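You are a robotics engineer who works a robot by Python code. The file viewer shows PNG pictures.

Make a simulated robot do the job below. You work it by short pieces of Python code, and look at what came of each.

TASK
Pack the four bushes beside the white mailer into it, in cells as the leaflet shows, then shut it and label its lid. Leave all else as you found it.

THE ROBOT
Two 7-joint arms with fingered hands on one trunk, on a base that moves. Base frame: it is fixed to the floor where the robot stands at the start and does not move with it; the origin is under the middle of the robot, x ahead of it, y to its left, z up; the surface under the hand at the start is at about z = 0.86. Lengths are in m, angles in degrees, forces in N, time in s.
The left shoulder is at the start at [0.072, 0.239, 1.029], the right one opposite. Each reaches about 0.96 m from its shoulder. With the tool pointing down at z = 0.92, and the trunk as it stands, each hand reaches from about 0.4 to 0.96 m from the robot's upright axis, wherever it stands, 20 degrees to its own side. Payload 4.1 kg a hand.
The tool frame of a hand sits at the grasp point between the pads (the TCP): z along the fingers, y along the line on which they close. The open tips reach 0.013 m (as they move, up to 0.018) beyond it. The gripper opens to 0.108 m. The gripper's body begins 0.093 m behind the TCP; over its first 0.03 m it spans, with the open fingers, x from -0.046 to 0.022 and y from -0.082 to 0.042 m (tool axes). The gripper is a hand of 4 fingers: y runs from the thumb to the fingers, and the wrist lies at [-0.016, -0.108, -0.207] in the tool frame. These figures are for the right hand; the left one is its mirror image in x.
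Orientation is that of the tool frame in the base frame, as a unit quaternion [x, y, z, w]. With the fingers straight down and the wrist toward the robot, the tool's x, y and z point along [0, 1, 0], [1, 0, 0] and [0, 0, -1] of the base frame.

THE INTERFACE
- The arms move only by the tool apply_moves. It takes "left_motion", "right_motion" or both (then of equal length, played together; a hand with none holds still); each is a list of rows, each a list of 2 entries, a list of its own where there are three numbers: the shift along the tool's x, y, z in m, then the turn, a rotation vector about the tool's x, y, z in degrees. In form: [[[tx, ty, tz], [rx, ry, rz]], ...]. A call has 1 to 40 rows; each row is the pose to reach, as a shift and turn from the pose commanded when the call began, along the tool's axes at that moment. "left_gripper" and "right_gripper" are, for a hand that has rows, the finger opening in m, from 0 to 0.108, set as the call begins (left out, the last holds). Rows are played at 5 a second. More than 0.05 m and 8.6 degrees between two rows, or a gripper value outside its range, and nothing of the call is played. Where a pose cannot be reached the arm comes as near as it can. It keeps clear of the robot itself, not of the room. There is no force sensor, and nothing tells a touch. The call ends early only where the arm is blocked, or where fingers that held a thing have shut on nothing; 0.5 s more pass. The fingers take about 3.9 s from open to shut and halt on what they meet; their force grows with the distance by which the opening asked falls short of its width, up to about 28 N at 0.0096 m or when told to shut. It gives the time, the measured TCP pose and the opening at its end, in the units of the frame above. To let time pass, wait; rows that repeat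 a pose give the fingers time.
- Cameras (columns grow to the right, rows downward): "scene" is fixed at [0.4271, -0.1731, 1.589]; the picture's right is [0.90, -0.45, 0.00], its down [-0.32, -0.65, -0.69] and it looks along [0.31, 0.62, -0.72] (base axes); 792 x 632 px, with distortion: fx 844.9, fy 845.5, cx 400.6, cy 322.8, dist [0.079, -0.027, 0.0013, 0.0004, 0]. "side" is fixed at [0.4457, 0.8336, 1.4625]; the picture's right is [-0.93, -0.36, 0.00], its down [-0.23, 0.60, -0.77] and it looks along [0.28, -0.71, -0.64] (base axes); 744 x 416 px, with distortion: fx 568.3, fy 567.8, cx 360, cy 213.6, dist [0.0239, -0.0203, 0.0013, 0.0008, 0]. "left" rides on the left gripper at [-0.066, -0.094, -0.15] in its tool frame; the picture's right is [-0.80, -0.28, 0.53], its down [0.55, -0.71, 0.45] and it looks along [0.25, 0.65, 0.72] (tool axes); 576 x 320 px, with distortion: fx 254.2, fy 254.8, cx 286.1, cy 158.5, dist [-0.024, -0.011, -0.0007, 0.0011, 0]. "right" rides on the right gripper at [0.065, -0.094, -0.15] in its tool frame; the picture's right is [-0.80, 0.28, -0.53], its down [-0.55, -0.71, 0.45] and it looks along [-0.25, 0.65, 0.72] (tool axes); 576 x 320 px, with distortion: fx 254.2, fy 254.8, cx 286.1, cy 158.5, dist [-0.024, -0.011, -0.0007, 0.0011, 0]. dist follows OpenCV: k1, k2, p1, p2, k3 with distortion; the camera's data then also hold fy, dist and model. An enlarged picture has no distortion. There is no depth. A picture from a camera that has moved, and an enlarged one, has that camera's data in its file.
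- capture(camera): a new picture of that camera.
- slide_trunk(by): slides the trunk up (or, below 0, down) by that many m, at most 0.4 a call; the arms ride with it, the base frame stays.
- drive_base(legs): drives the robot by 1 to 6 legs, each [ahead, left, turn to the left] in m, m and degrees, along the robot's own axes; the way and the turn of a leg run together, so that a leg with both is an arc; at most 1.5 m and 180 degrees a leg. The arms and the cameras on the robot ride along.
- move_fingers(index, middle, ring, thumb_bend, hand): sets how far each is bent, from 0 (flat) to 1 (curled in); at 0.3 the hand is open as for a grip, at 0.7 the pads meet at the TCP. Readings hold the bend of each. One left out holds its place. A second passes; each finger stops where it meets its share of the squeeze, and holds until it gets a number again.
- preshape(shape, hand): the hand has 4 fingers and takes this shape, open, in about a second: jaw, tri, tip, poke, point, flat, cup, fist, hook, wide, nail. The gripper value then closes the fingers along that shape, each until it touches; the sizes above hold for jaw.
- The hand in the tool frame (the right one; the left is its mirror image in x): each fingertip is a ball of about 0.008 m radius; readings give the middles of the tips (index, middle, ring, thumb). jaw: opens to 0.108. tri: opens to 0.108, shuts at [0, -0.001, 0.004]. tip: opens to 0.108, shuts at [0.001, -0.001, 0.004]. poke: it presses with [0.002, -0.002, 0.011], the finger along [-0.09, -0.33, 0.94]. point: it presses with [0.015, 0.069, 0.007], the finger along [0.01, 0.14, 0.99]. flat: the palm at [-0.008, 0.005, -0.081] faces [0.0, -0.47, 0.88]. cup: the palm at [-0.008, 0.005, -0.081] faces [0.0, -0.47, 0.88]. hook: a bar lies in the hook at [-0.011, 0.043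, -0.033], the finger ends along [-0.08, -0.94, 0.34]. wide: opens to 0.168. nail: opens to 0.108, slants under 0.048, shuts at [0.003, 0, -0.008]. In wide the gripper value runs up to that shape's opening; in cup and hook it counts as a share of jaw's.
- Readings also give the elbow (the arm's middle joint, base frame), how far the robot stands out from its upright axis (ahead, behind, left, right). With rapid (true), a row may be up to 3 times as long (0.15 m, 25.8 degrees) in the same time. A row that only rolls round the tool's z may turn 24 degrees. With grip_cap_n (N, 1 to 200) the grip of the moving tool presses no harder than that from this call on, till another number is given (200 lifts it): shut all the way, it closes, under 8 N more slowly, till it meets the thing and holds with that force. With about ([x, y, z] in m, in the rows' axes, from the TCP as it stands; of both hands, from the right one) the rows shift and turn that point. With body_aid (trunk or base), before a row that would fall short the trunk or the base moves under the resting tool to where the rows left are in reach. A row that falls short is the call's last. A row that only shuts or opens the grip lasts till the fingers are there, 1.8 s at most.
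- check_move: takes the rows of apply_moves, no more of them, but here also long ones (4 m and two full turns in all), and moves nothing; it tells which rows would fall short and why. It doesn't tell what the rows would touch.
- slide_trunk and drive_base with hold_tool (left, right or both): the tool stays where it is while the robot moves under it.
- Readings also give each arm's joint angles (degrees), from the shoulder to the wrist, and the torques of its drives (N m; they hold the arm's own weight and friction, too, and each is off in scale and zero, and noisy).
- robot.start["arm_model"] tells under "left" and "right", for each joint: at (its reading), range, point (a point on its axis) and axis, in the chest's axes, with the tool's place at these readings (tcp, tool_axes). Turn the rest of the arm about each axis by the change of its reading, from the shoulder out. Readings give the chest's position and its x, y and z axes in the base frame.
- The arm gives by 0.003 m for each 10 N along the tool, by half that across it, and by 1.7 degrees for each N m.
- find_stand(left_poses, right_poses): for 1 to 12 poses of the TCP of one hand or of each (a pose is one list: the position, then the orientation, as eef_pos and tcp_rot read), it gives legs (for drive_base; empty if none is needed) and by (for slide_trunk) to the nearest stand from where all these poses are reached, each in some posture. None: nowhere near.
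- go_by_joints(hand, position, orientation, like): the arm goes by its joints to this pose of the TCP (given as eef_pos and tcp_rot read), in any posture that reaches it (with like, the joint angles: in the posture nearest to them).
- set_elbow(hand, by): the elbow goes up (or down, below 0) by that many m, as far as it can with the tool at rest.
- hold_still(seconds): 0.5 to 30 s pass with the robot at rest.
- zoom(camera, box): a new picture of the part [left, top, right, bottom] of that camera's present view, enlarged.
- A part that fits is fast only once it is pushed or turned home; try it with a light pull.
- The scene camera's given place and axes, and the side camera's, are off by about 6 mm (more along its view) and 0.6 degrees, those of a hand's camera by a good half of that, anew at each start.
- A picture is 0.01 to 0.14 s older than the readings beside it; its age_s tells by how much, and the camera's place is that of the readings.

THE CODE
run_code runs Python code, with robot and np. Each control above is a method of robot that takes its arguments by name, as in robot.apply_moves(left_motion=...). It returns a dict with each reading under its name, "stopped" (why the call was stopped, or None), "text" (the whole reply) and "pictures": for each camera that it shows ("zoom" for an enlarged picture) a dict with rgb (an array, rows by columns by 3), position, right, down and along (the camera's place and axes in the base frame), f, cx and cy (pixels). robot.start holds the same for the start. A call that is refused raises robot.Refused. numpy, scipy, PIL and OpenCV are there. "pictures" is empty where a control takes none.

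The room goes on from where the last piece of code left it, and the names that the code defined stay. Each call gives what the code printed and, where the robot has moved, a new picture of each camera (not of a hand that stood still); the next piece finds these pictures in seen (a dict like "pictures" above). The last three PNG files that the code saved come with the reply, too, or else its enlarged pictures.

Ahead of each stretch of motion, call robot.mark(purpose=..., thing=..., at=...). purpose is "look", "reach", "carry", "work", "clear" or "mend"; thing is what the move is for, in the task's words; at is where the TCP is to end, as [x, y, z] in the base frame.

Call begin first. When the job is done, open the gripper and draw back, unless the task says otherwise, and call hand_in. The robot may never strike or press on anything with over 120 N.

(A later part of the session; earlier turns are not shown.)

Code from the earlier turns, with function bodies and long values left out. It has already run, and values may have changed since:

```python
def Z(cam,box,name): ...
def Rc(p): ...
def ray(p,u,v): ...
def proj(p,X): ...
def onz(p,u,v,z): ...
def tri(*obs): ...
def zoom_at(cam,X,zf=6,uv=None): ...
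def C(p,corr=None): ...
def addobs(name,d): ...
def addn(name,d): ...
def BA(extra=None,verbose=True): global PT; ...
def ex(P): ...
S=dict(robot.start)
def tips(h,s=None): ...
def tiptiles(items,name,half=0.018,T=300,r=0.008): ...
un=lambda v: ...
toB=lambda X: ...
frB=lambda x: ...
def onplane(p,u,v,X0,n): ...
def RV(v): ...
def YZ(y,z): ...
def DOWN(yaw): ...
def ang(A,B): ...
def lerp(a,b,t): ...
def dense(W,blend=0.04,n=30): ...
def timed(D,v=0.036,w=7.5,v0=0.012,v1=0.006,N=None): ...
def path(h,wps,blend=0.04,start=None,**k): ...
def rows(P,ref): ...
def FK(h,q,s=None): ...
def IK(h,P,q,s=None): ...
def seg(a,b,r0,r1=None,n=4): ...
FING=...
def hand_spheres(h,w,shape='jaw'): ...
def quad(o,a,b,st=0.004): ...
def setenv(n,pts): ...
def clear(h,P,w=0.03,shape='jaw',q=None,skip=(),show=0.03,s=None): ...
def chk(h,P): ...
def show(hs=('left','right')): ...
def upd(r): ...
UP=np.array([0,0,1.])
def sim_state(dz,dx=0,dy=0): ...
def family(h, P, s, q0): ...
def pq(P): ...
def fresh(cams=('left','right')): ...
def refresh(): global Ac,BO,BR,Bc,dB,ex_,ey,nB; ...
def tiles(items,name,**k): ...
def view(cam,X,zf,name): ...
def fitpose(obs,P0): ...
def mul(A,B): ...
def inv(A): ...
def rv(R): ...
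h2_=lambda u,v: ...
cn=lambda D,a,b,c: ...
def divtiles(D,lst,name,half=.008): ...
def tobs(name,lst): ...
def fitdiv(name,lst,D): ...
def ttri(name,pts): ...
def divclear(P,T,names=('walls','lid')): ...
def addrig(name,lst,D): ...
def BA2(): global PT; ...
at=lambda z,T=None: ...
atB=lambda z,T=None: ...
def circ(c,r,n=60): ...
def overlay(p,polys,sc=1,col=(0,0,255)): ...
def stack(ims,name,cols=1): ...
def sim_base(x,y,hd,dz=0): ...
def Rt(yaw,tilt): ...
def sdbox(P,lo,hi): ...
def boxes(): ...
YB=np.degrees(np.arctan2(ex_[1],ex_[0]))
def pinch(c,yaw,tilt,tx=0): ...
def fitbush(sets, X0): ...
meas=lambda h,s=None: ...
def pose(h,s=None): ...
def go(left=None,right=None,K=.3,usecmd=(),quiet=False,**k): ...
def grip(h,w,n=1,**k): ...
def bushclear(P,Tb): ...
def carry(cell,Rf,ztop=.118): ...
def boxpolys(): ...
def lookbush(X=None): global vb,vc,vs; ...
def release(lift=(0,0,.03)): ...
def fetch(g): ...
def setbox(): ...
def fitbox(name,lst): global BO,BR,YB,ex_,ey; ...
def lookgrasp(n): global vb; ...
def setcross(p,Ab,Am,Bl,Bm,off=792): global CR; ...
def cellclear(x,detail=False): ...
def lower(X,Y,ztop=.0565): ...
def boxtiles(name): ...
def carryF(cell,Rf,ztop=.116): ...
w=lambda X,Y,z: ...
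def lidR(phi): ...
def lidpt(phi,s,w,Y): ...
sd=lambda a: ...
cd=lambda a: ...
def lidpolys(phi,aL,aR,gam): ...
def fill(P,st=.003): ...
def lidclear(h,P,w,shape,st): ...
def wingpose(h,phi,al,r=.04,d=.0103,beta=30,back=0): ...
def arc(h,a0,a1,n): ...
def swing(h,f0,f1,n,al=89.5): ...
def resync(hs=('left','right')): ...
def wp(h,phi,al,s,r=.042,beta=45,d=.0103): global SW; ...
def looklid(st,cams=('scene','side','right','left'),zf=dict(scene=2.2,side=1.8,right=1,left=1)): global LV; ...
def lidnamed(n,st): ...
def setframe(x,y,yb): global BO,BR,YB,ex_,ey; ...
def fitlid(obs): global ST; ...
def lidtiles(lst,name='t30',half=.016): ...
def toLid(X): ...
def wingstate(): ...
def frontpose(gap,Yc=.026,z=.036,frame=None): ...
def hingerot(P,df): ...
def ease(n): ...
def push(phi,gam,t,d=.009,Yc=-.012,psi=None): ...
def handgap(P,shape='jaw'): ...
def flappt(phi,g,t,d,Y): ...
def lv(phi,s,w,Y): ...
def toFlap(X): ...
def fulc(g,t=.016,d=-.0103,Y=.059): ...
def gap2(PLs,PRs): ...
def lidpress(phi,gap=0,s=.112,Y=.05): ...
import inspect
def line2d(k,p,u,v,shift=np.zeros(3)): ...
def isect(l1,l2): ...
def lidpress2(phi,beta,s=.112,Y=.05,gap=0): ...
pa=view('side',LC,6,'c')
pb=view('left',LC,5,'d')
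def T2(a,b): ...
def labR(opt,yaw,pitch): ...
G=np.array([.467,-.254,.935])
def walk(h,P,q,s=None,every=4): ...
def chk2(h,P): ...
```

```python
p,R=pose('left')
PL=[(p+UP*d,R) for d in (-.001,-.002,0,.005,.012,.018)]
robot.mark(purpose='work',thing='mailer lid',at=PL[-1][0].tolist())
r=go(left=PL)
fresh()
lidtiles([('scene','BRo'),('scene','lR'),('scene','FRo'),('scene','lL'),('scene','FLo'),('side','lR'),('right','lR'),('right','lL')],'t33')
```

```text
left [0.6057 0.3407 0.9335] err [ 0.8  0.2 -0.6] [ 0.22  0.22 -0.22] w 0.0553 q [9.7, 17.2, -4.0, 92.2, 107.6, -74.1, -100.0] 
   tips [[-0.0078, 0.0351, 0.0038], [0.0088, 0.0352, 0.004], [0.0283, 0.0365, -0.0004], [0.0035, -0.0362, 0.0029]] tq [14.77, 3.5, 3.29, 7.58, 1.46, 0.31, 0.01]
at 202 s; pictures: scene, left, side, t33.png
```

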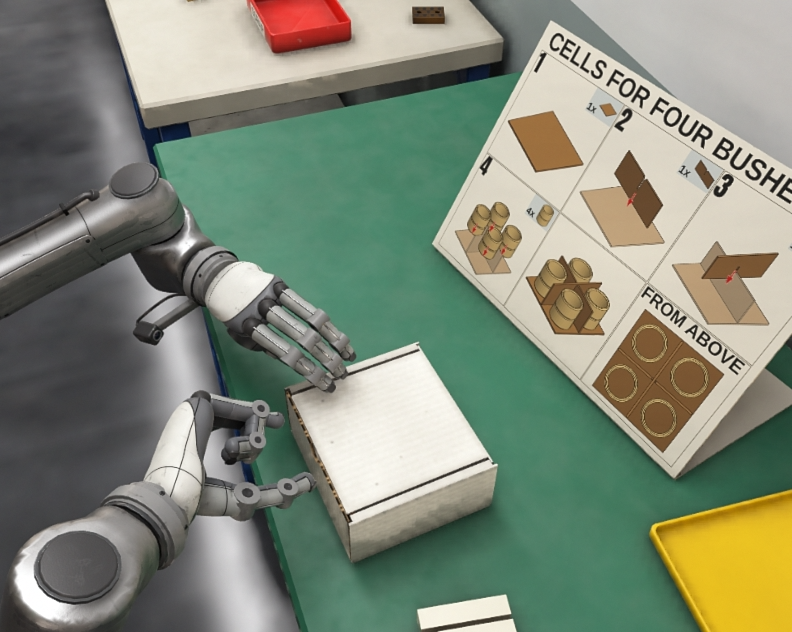

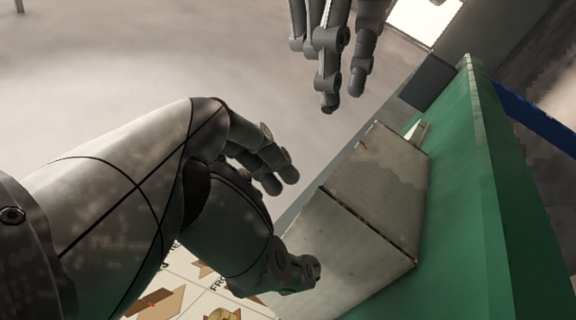

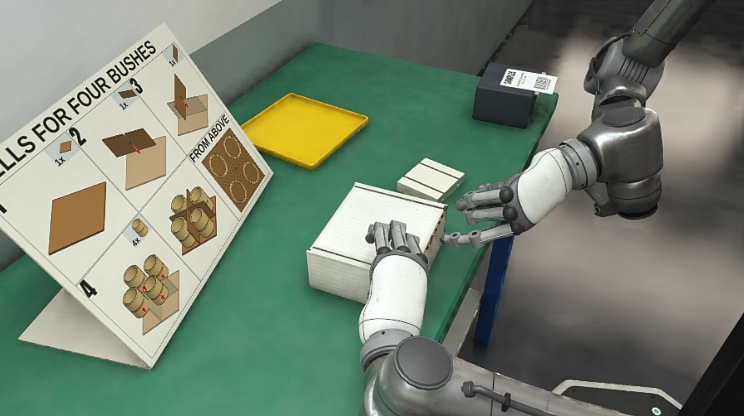

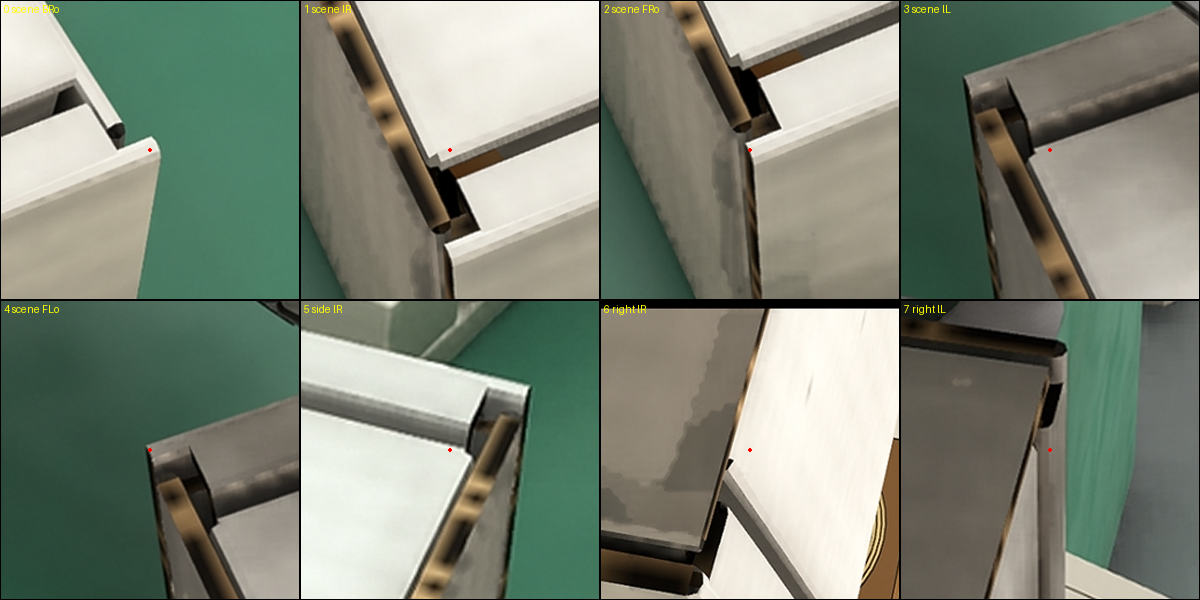

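```python
ST=[91,90,90,90];setenv('lid',[fill(p) for p in lidpolys(*ST)])
LYAW=-8
R0=labR('A',LYAW,0)
Gpre=G-R0[:,2]*.035
P=path('right',[(np.array([.47,.1,.975]),lerp(pose('right'),(G,R0),.35)[1]),(np.array([.425,-.19,.94]),lerp(pose('right'),(G,R0),.92)[1]),(Gpre,R0)],v=.18,w=35,blend=.08)
print(len(P));clear('right',P,.05,'jaw');chk2('right',P);walk('right',P,S['right_joint angles'],every=2)
```

```text
13
right 13 rows; ik err 0.0001 q [ -29.   47.  -44.   79. -114. -110.  157.] elbow [ 0.14 -0.38  1.11] {'disp': (25, 12, 'i2')}
every row is in reach
right fingertips at the last pose, as now bent (base frame): [[0.439, -0.241, 0.969], [0.37, -0.25, 0.927], [0.361, -0.266, 0.923], [0.435, -0.252, 0.898]]
    0 [0.53  0.238 0.97 ] [ 10.  25. -75. 116. -55. -59.  13.] el [ 0.34 -0.2   1.01] wr [0.34 0.13 1.06] 0.0
    2 [0.507 0.186 0.972] [  2.  32. -73. 116. -74. -54.  33.] el [ 0.3  -0.26  1.02] wr [0.31 0.07 1.03] 0.0
    4 [0.464 0.057 0.969] [  -9.   46.  -70.  111. -110.  -67.   80.] el [ 0.25 -0.35  1.07] wr [ 0.25 -0.04  0.96] 0.0
    6 [ 0.437 -0.113  0.949] [ -17.   51.  -66.   93. -118. -101.  121.] el [ 0.22 -0.39  1.11] wr [ 0.22 -0.15  0.87] 0.0
    8 [ 0.428 -0.194  0.94 ] [ -22.   50.  -58.   84. -114. -112.  141.] el [ 0.18 -0.39  1.11] wr [ 0.22 -0.2   0.84] 0.0001
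    10 [ 0.43  -0.232  0.936] [ -26.   49.  -50.   81. -113. -112.  152.] el [ 0.16 -0.38  1.12] wr [ 0.22 -0.22  0.83] 0.0001
    12 [ 0.432 -0.249  0.935] [ -29.   47.  -44.   79. -114. -110.  157.] el [ 0.14 -0.38  1.11] wr [ 0.23 -0.24  0.83] 0.0
at 202 s; pictures: scene, side
```

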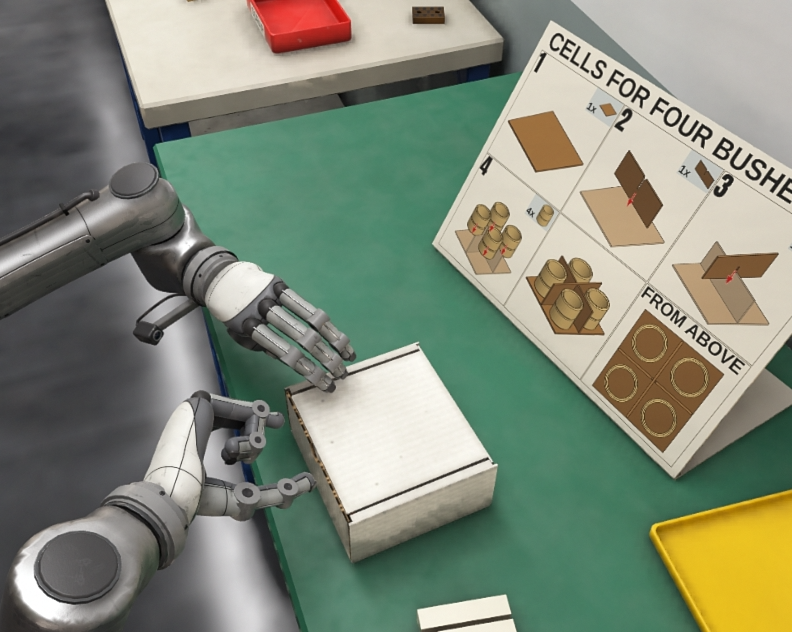

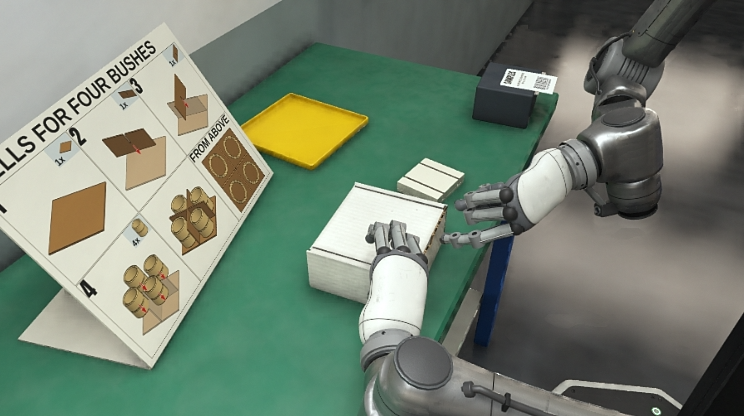

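```python
robot.mark(purpose='reach',thing='label',at=G.tolist())
r=go(right=P,rg=.03,K=.5)
print(r['stopped'],S['right_shape'],S['right_bend'])
fresh()
pa=view('side',np.array([.47,-.254,.935]),6,'c');pb=view('left',np.array([.46,-.254,.935]),6,'d');pc=view('right',np.array([.47,-.254,.935]),2.5,'e')
```

```text
Traceback (most recent call last):
  File "code121", line 2, in <module>
    r=go(right=P,rg=.03,K=.5)
  File "code52", line 7, in go
    r=_go(left,right,quiet=True,**k)
  File "code13", line 118, in go
    r=upd(robot.apply_moves(**a,**k))
          ~~~~~~~~~~~~~~~~~^^^^^^^^^
Refused: row 4 steps farther than a row can; nothing moved
at 202 s; pictures: scene, side
```

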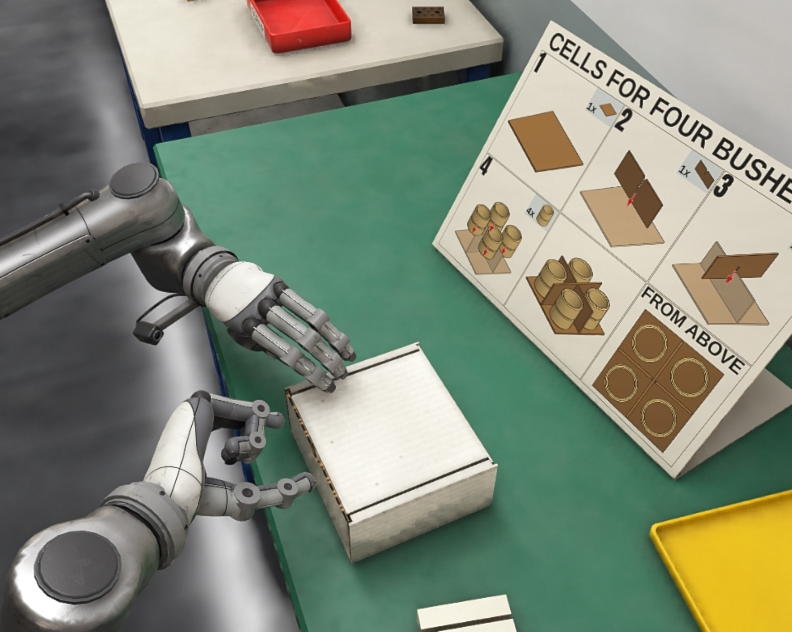

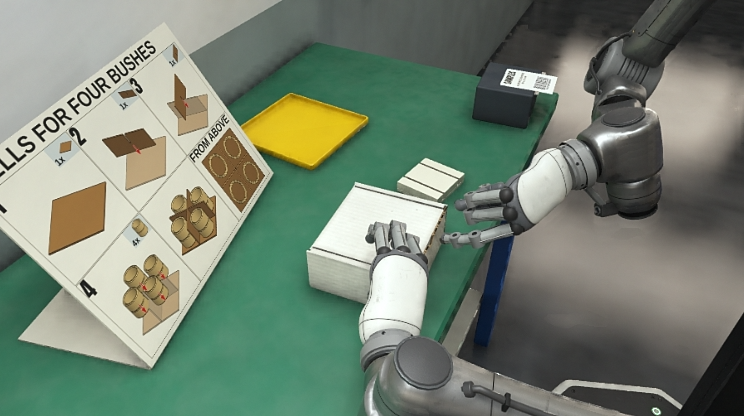

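```python
P=path('right',[(np.array([.47,.1,.975]),lerp(pose('right'),(G,R0),.35)[1]),(np.array([.425,-.19,.94]),lerp(pose('right'),(G,R0),.92)[1]),(Gpre,R0)],blend=.08)
def steps(P,P0):
    Q=[P0]+list(P);return max(np.linalg.norm(a[0]-b[0]) for a,b in zip(Q,Q[1:])),max(np.linalg.norm(rv(a[1].T@b[1])) for a,b in zip(Q,Q[1:]))
print(len(P),steps(P,pose('right')))
robot.mark(purpose='reach',thing='label',at=G.tolist())
r=go(right=P,rg=.03,K=.5)
print(r['stopped'],S['right_shape'],S['right_bend'])
fresh()
pa=view('side',np.array([.47,-.254,.935]),6,'c');pb=view('left',np.array([.46,-.254,.935]),6,'d');pc=view('right',np.array([.47,-.254,.935]),2.5,'e')
```

```text
18 (np.float64(0.035540873475724315), np.float64(6.475268334208243))
right [ 0.4324 -0.2489  0.9338] err [ 0.1  0.2 -1.2] [-0.13 -0.22 -0.14] w 0.0321 q [-31.3, 44.7, -38.7, 78.9, -117.5, -107.0, 158.5] 
   tips [[0.0099, 0.024, 0.0041], [-0.0099, 0.0226, 0.0041], [-0.0279, 0.0226, 0.0004], [-0.0006, -0.0242, 0.0028]] tq [-8.5, 6.87, 2.7, 3.7, -0.06, -1.23, 0.0]
None jaw [0.59, 0.59, 0.59, 0.58]
at 206 s; pictures: scene, right, side, c.png, d.png, e.png
```

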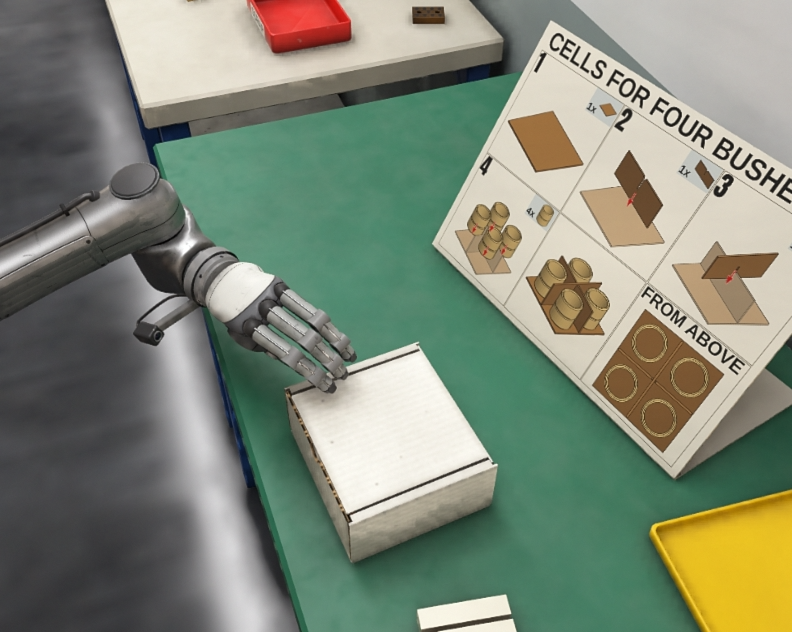

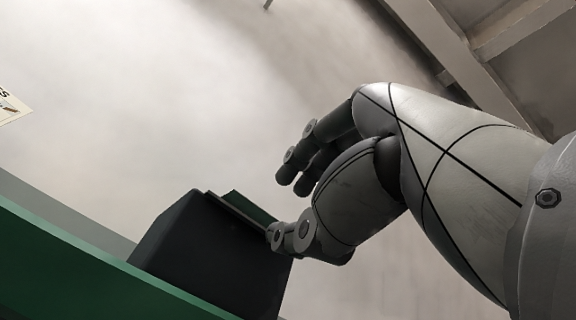

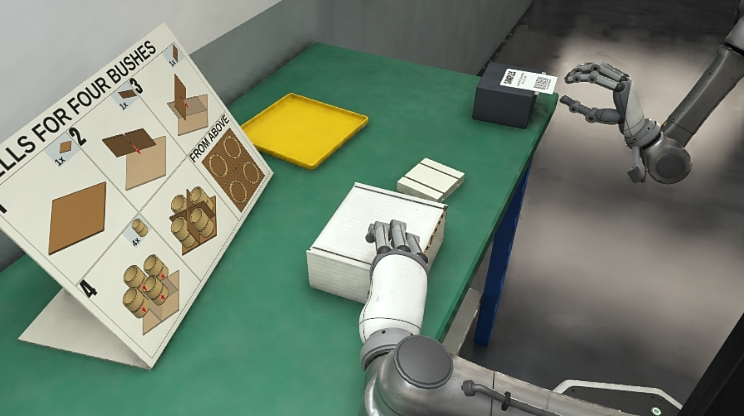

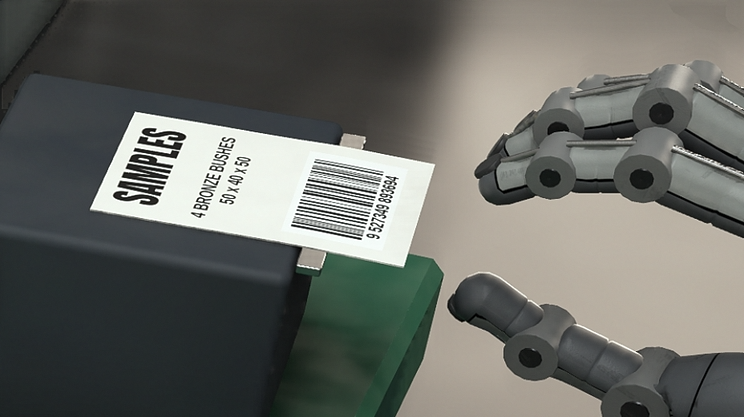

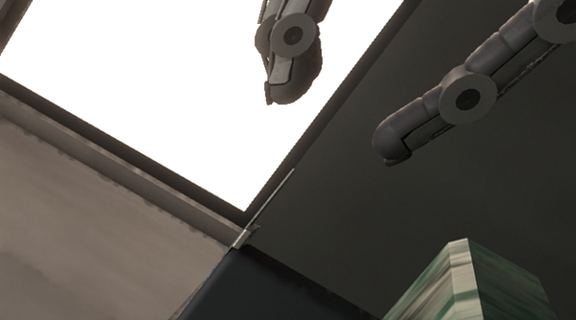

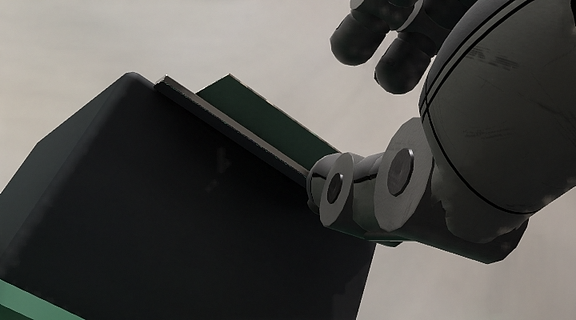

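```python
T=tips('right');print(np.round(T,4))
for n,p in(('side',pa),('left',pb),('right',pc)):print(n,np.round([proj(C(p),t) for t in T]).tolist())
print('nearL',tri((C(pa),404,267),(C(pc),229,74)),tri((C(pa),404,267),(C(pb),293,169)),tri((C(pa),404,267),(C(pb),293,169),(C(pc),229,74)))
print('barL',tri((C(pa),320,269),(C(pc),167,76)))
print('thumb',tri((C(pa),477,295),(C(pb),391,142)),'index',tri((C(pa),498,186),(C(pb),286,85)),tri((C(pa),498,186),(C(pc),353,44)))
for z in (.933,.935):
    Pq=[onz(C(pa),u,v,z) for u,v in [(404,267),(436,163),(135,111),(90,209)]]
    print(z,np.round(Pq,4)[:,:2].tolist())
```

```text
[[ 0.4378 -0.2398  0.9584]
 [ 0.435  -0.2594  0.957 ]
 [ 0.4288 -0.2767  0.957 ]
 [ 0.4351 -0.25    0.9102]]
side [[501.0, 177.0], [515.0, 156.0], [540.0, 136.0], [478.0, 300.0]]
left [[284.0, 77.0], [292.0, 75.0], [303.0, 63.0], [399.0, 132.0]]
right [[348.0, 41.0], [395.0, 75.0], [443.0, 99.0], [331.0, 188.0]]
nearL (array([ 0.4594, -0.2158,  0.935 ]), array([0.0005, 0.0005])) (array([ 0.4612, -0.2175,  0.9338]), array([0.0015, 0.0015])) (array([ 0.4608, -0.2161,  0.9347]), array([0.0012, 0.002 , 0.0013]))
barL (array([ 0.484 , -0.2048,  0.9351]), array([0.0006, 0.0006]))
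thumb (array([ 0.4373, -0.2539,  0.9101]), array([0.0016, 0.0016])) index (array([ 0.4388, -0.2387,  0.9559]), array([0.0009, 0.0009])) (array([ 0.4369, -0.2404,  0.9561]), array([0.0014, 0.0014]))
0.933 [[0.4597, -0.2188], [0.4586, -0.2963], [0.5594, -0.2986], [0.5603, -0.2217]]
0.935 [[0.4597, -0.2149], [0.4586, -0.2921], [0.559, -0.2944], [0.5599, -0.2177]]
at 206 s; pictures: none, as the robot has not moved
```

```python
G=np.array([.4665,-.2540,.9352])
P=path('right',[(G,R0)])
robot.mark(purpose='reach',thing='label',at=G.tolist())
r=go(right=P,rg=.015)
r=grip('right',0,grip_cap_n=12)
print(r['stopped'],S['right_bend'])
fresh()
pa=view('side',np.array([.48,-.254,.935]),6,'c');pb=view('left',np.array([.47,-.254,.935]),6,'d');pc=view('right',np.array([.47,-.254,.935]),2.5,'e')
```

```text
right [ 0.4695 -0.2535  0.9336] err [ 3.   0.5 -1.6] [0.06 0.05 0.03] w 0.0156 q [-28.6, 45.7, -37.9, 78.6, -115.4, -104.0, 159.0] 
   tips [[0.0086, 0.014, 0.0045], [-0.0102, 0.0147, 0.0039], [-0.0286, 0.0166, 0.0019], [-0.0001, -0.0134, 0.002]] tq [-6.5, 7.51, 3.76, 3.47, 0.04, -1.22, 0.02]
right [ 0.4693 -0.2536  0.9341] err [ 1.9  0.3 -0.6] [ 0.1   0.09 -0.03] w 0.0 q [-28.6, 45.7, -37.9, 78.7, -115.4, -104.0, 159.0] 
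   tips [[0.0089, 0.0061, 0.0051], [-0.0098, 0.0068, 0.0044], [-0.0274, 0.007, 0.0008], [0.0019, -0.0069, 0.0022]] tq [-6.88, 7.35, 2.54, 2.7, -0.04, -0.51, 0.04]
None [0.7, 0.7, 0.7, 0.71]
at 209 s; pictures: scene, right, side, c.png, d.png, e.png
```

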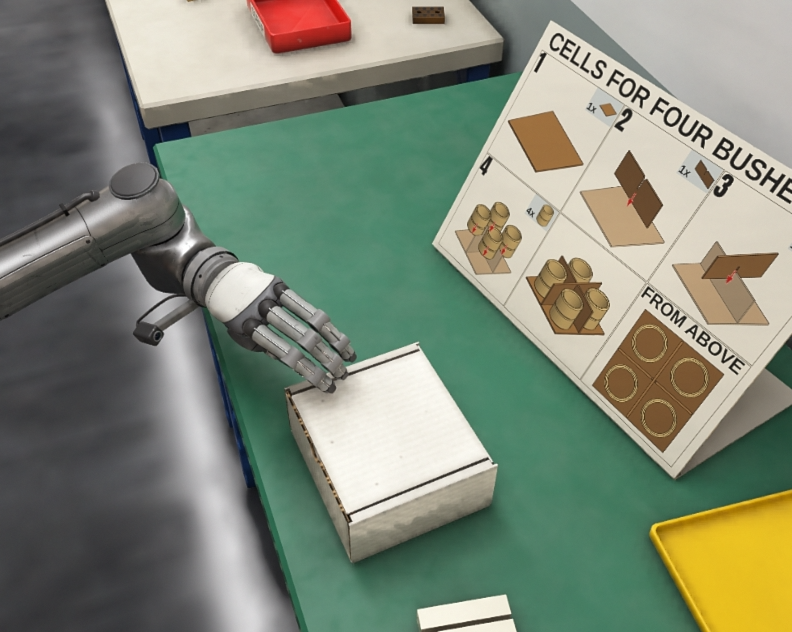

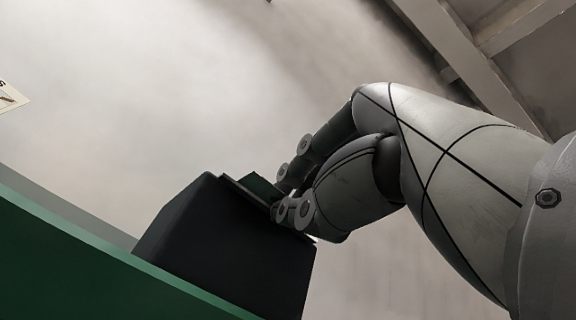

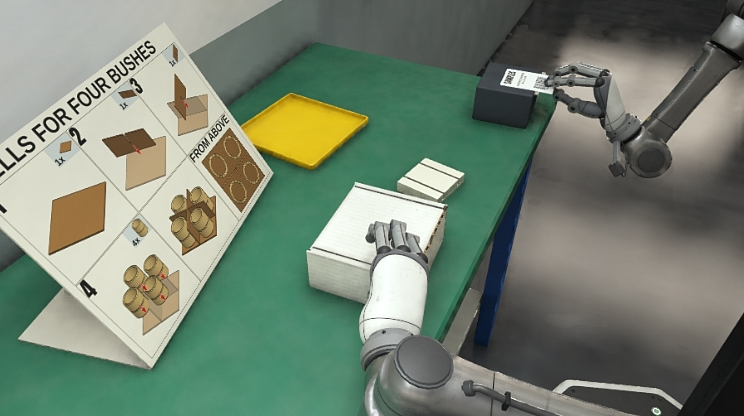

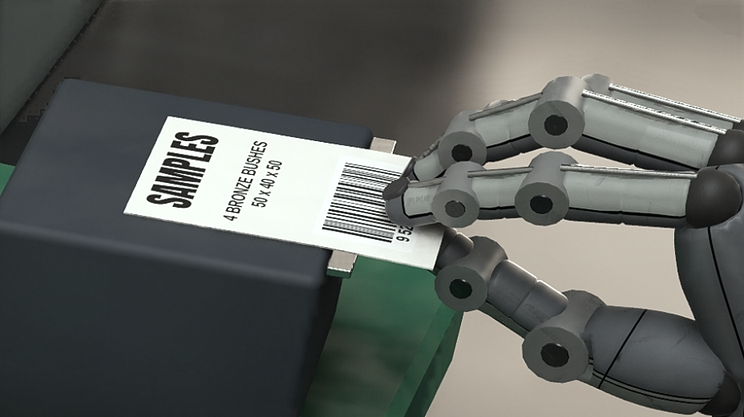

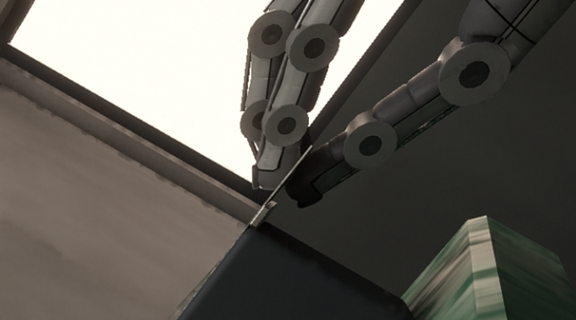

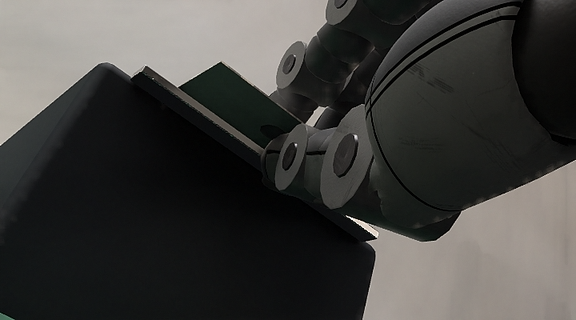

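```python
p,R=pose('right');GR=(p.copy(),R.copy())
P=[(p+np.array([-.018,0,.014])*u,R) for u in (.08,.22,.42,.65,.86,1)]
robot.mark(purpose='work',thing='label',at=P[-1][0].tolist())
r=go(right=P)
print(r['stopped'],S['right_bend'])
fresh()
pa=view('side',np.array([.48,-.254,.935]),6,'c');pb=view('left',np.array([.49,-.254,.945]),5,'d');pc=view('right',np.array([.48,-.254,.945]),2,'e')
```

```text
right [ 0.4491 -0.2546  0.9475] err [-0.3 -0.7 -1.2] [ 0.11  0.2  -0.27] w 0.0 q [-31.4, 47.1, -38.0, 82.1, -115.8, -105.0, 157.7] 
   tips [[0.009, 0.0054, 0.0044], [-0.0101, 0.0056, 0.0045], [-0.0282, 0.0011, -0.0002], [0.0006, -0.0061, 0.0029]] tq [-6.77, 7.15, 3.57, 3.3, -0.07, -1.24, 0.1]
None [0.7, 0.7, 0.71, 0.71]
at 210 s; pictures: scene, right, side, c.png, d.png, e.png
```

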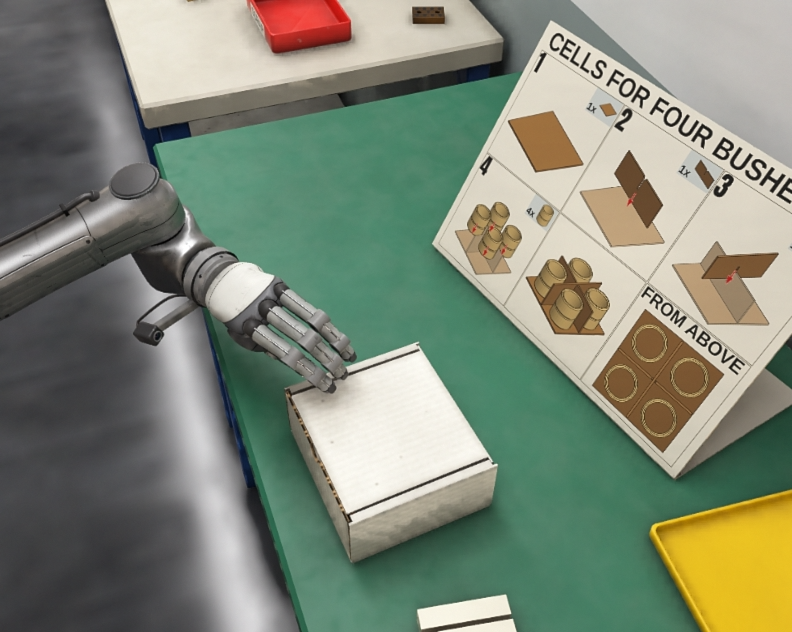

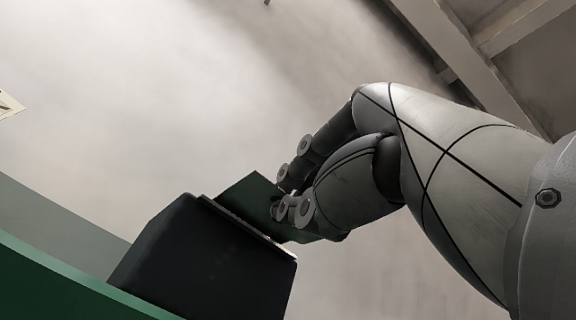

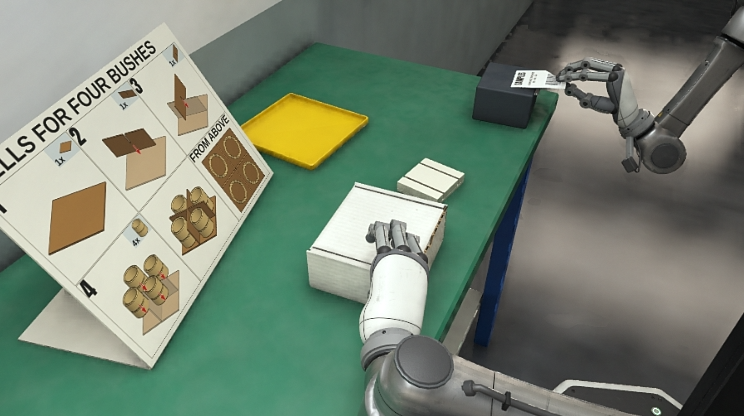

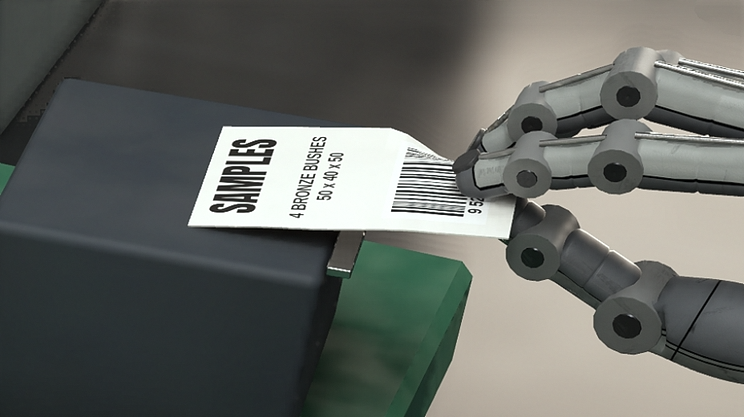

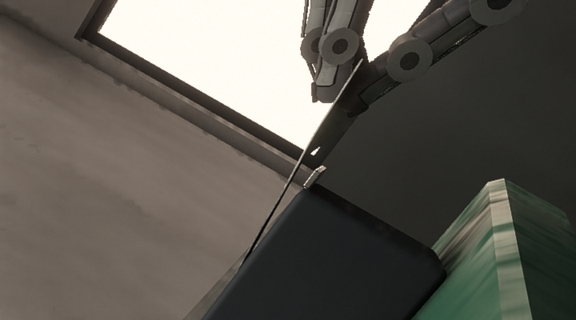

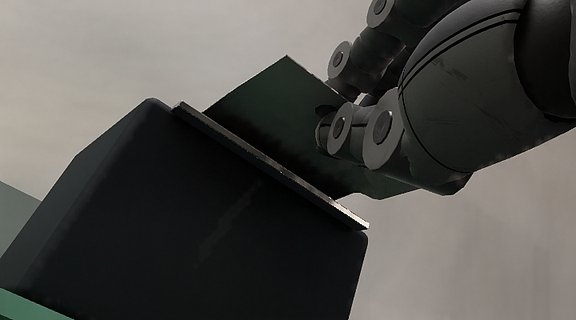

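```python
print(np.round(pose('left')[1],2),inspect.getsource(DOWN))
Ppre=(frB([-.044,0,.072+.075]),labR('A',LYAW,6))
p,R=pose('right')
PR=path('right',[(p+[-.008,.01,.06],R,.04),(np.array([.54,.08,1.02]),labR('A',LYAW,4),.1),Ppre],v=.032,v0=.008)
print(len(PR),steps(PR,pose('right')));chk2('right',PR);clear('right',PR,0.0,'jaw')
def gapLR(PLs,PRs,wl,wr):
    a,la=hand_spheres('left',wl);b,lb=hand_spheres('right',wr);o=[]
    for (q,Q),(p,R) in zip(PLs,PRs):
        D=np.linalg.norm((p+b[:,:3]@R.T)[:,None]-(q+a[:,:3]@Q.T),axis=2)-b[:,3:4]-a[:,3];i,j=np.unravel_index(D.argmin(),D.shape);o.append((round(D.min()*1000),lb[i],la[j]))
    return o
Pplace=(frB([-.042,0,.072+.028]),labR('A',LYAW,15))
for yaw,tilt in((-60,0),(-75,0),(-90,0),(-75,25),(-45,25),(-20,20)):
    RL=DOWN(yaw)@RV([-tilt,0,0]);W=(frB([.035,.11,.13]),RL);Q=(frB([.04,0,.085]),RL)
    PL=path('left',[(pose('left')[0]+[0,.015,.03],pose('left')[1]),W,Q])
    print(yaw,tilt,np.round(RL[2],2));clear('left',PL,.03,'jaw',skip=('lid',));print(gapLR([W,Q],[Ppre,Pplace],.03,0))
```

```text
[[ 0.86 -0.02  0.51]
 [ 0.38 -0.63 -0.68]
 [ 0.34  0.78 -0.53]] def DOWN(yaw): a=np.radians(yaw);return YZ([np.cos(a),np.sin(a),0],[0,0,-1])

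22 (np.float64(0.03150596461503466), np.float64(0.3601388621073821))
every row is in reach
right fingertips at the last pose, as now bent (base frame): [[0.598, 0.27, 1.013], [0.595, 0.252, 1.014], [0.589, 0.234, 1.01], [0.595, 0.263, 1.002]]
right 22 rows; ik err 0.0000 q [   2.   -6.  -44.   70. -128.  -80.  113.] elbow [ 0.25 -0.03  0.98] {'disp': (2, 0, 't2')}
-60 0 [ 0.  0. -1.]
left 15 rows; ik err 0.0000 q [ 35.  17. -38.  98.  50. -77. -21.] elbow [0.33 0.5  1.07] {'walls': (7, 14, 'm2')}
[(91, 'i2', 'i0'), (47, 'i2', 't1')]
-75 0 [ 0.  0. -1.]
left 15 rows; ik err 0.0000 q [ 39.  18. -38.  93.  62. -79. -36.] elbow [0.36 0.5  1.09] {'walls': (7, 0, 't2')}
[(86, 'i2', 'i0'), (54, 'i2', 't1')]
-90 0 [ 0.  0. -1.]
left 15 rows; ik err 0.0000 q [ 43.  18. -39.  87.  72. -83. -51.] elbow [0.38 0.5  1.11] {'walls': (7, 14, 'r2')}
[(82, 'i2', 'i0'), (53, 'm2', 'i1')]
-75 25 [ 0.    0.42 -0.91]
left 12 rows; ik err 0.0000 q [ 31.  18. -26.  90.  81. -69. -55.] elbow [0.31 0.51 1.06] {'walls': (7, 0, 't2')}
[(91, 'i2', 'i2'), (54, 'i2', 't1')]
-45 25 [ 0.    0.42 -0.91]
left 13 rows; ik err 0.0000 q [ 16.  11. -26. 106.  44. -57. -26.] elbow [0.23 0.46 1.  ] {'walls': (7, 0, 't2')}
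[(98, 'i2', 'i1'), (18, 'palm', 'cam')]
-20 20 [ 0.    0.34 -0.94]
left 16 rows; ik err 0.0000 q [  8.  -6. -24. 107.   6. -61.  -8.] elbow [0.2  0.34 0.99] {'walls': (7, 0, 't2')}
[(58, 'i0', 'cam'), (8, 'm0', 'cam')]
at 210 s; pictures: scene, side
```

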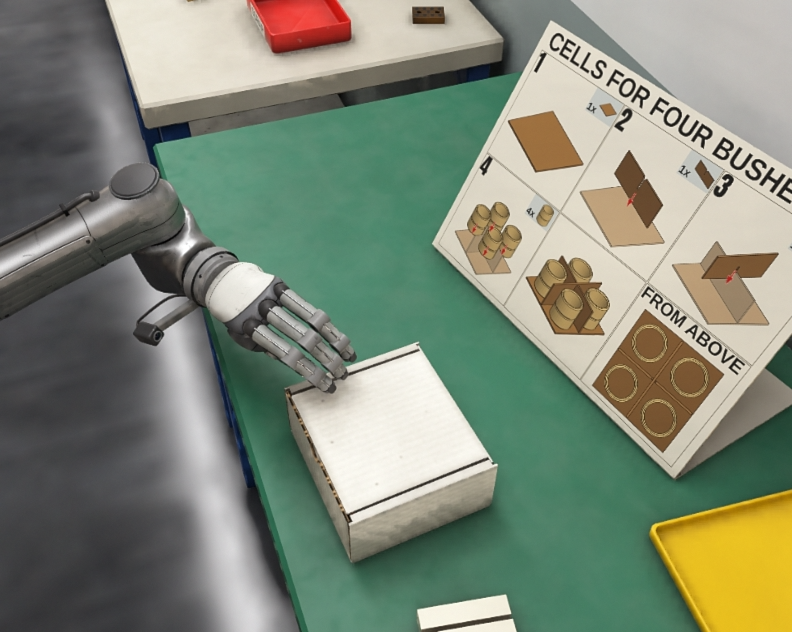

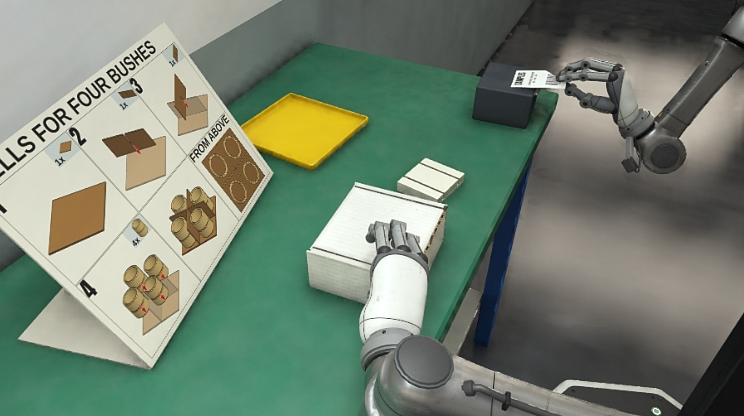

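```python
RL=DOWN(-80);W=(frB([.03,.10,.125]),RL)
PL=path('left',[(pose('left')[0]+[.005,.012,.03],lerp(pose('left'),W,.2)[1]),W],w=5)
PL=PL+[PL[-1]]*(len(PR)-len(PL))
clear('left',PL,.045,'jaw');print(min(gapLR(PL,PR,.03,0)),steps(PL,pose('left')))
robot.mark(purpose='carry',thing='label',at=Pplace[0].tolist())
r=go(left=PL,right=PR,lg=.03,K=.5)
print(r['stopped'],S['right_bend'])
fresh()
X=frB([0,0,.115])
pa=view('scene',X,3.5,'c');pb=view('left',X,1.8,'d');pc=view('right',X+[0,0,.015],1.8,'e')
```

```text
left 22 rows; ik err 0.0000 q [ 40.  27. -31.  95.  74. -86. -45.] elbow [0.34 0.56 1.12] {'walls': (9, 0, 't2'), 'lid': (21, 0, 'i2')}
(73, 'i2', 'i0') (np.float64(0.010266723231117745), np.float64(4.97321827391479))
left [0.6697 0.3618 0.9843] err [-0.3  1.9 -0.7] [ 0.02 -0.23 -0.24] w 0.0309 q [39.4, 27.2, -30.5, 96.2, 73.6, -86.5, -44.9] 
   tips [[-0.0081, 0.0228, 0.0037], [0.0102, 0.0231, 0.0037], [0.0281, 0.0226, 0.0], [0.001, -0.0243, 0.0035]] tq [23.58, 3.96, 6.85, 5.78, -0.03, 0.68, 0.02]
right [0.5899 0.2632 1.0088] err [-3.6  1.5  1.8] [ 0.04 -0.03 -0.04] w 0.0 q [5.4, -2.6, -50.6, 70.8, -121.5, -84.3, 110.2] 
   tips [[0.009, 0.0054, 0.0044], [-0.0096, 0.0069, 0.003], [-0.0284, -0.0013, -0.0005], [0.0011, -0.0062, 0.0034]] tq [10.79, -6.24, 0.14, 6.73, -0.63, -0.59, 0.03]
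None [0.7, 0.71, 0.72, 0.7]
at 216 s; pictures: scene, right, left, side, c.png, d.png, e.png
```

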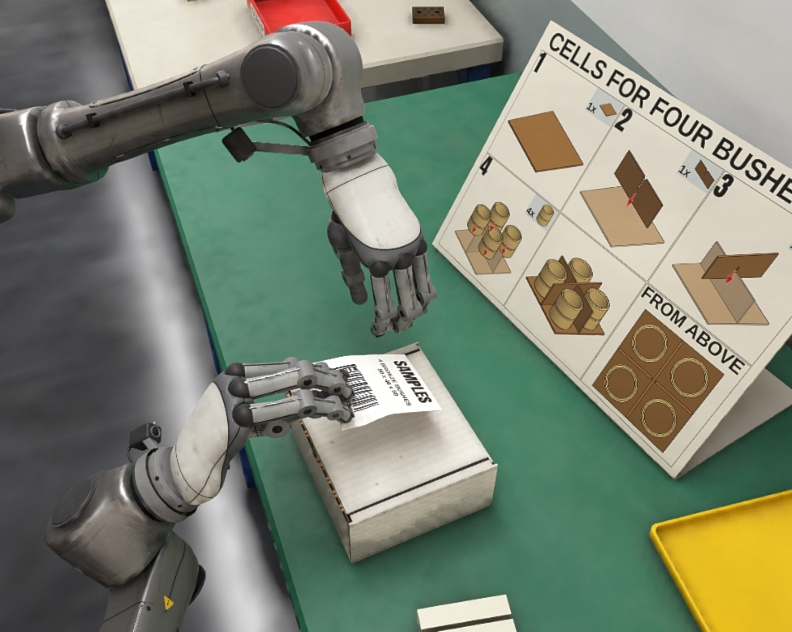

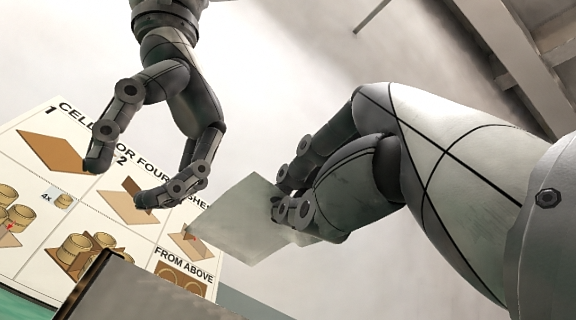

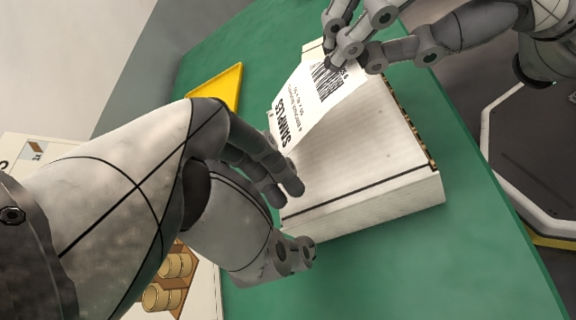

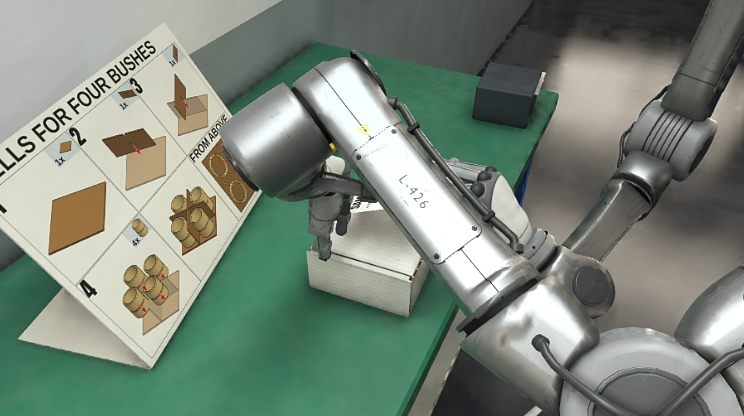

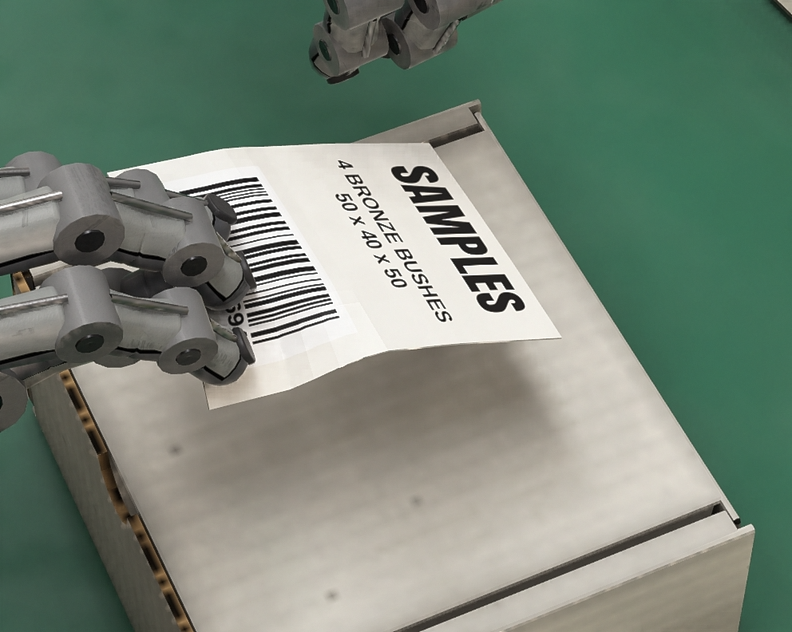

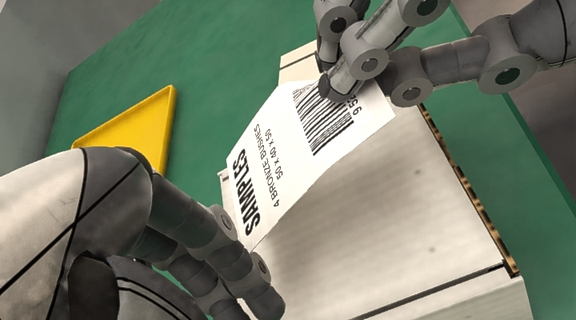

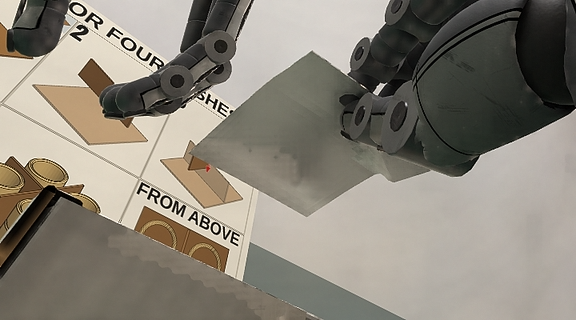

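```python
LP={}
for n,obs in dict(farL=[(pa,428,142),(pb,249,254),(pc,191,151)],farR=[(pa,562,338),(pc,307,217),(pb,226,159)],nearL=[(pb,395,115),(pc,312,51)],nearR=[(pa,210,409)]).items():
    if len(obs)<2:continue
    X_,e=tri(*[(C(p),u,v) for p,u,v in obs]);LP[n]=X_;print(n,np.round(toB(X_)*1000,1),np.round(e*1000,1))
print(np.round(toB(tri((C(pa),562,338),(C(pc),307,217))[0])*1000,1))
print(np.round(toB(pose('right')[0])*1000,1),[np.round(toB(t)*1000,1) for t in tips('right')])
```

```text
farL [ 35.5  39.8 114.8] [0.9 1.1 0.6]
farR [ 39.7 -35.8 115.3] [0.7 0.7 0.7]
nearL [-55.3  37.6 149.3] [0.3 0.3]
[ 39.3 -35.5 114.7]
[-45.8   0.7 147.9] [array([-39.9,   9.1, 152.8]), array([-43.3,  -9.3, 154.4]), array([-49.7, -27.4, 146.6]), array([-43. ,   1.5, 141.4])]
at 216 s; pictures: none, as the robot has not moved
```

```python
yw=LYAW-2.2
P1=(frB([-.0330,.0015,.106]),labR('A',yw,8))
P2=(frB([-.0362,.0015,.097]),labR('A',yw,19))
PR=path('right',[(P1[0],P1[1],.01),P2],v=.014,w=4,v0=.006,v1=.004)
LQ=(frB([.031,-.001,.0828]),RL)
PL=path('left',[(frB([.031,-.001,.112]),RL,.025),LQ],v=.025,v0=.008,v1=.003)
n=len(PR)-4;print(len(PR),len(PL))
PL=[pose('left')]*n+PL;PR=PR+[PR[-1]]*(len(PL)-len(PR))
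clear('right',PR,0,'jaw');clear('right',[P2],.01,'jaw');clear('left',PL,.03,'jaw');print(min(gapLR(PL,PR,.03,0)),steps(PL,pose('left')),steps(PR,pose('right')))
chk2('right',PR);chk2('left',PL)
for a,b in zip(PL,PR):print(np.round(toB(a[0])*1000),np.round(toB(b[0])*1000))
```

```text
8 10
right 14 rows; ik err 0.0000 q [   3.   -7.  -48.   67. -114.  -81.  110.] elbow [ 0.25 -0.02  0.98] {'walls': (10, 7, 't1'), 'lid': (11, 7, 't1')}
right 1 rows; ik err 0.0000 q [   3.   -7.  -48.   67. -114.  -81.  110.] elbow [ 0.25 -0.02  0.98] {'walls': (6, 0, 't1'), 'lid': (7, 0, 't2')}
left 14 rows; ik err 0.0000 q [ 39.  18. -38.  93.  65. -81. -40.] elbow [0.36 0.51 1.09] {'walls': (7, 13, 'r2'), 'lid': (1, 13, 'm2')}
(40, 'i2', 'i2') (np.float64(0.02288673359148302), np.float64(0.042426406871192854)) (np.float64(0.013065920575981117), np.float64(3.6514243796085935))
every row is in reach
right fingertips at the last pose, as now bent (base frame): [[0.609, 0.271, 0.961], [0.605, 0.252, 0.962], [0.596, 0.236, 0.957], [0.603, 0.264, 0.95]]
every row is in reach
left fingertips at the last pose, as now bent (base frame): [[0.665, 0.235, 0.939], [0.683, 0.237, 0.939], [0.701, 0.24, 0.943], [0.666, 0.281, 0.94]]
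[ 30. 101. 125.] [-44.   1. 141.]
[ 30. 101. 125.] [-41.   1. 131.]
[ 30. 101. 125.] [-37.   1. 119.]
[ 30. 101. 125.] [-34.   1. 107.]
[ 30.  92. 124.] [-34.   1. 102.]
[ 30.  78. 122.] [-35.   1. 100.]
[ 30.  58. 119.] [-36.   1.  98.]
[ 31.  35. 117.] [-36.   1.  97.]
[ 31.  15. 113.] [-36.   1.  97.]
[ 31.   3. 107.] [-36.   1.  97.]
[31. -1. 98.] [-36.   1.  97.]
[31. -1. 91.] [-36.   1.  97.]
[31. -1. 86.] [-36.   1.  97.]
[31. -1. 83.] [-36.   1.  97.]
at 216 s; pictures: scene, side
```

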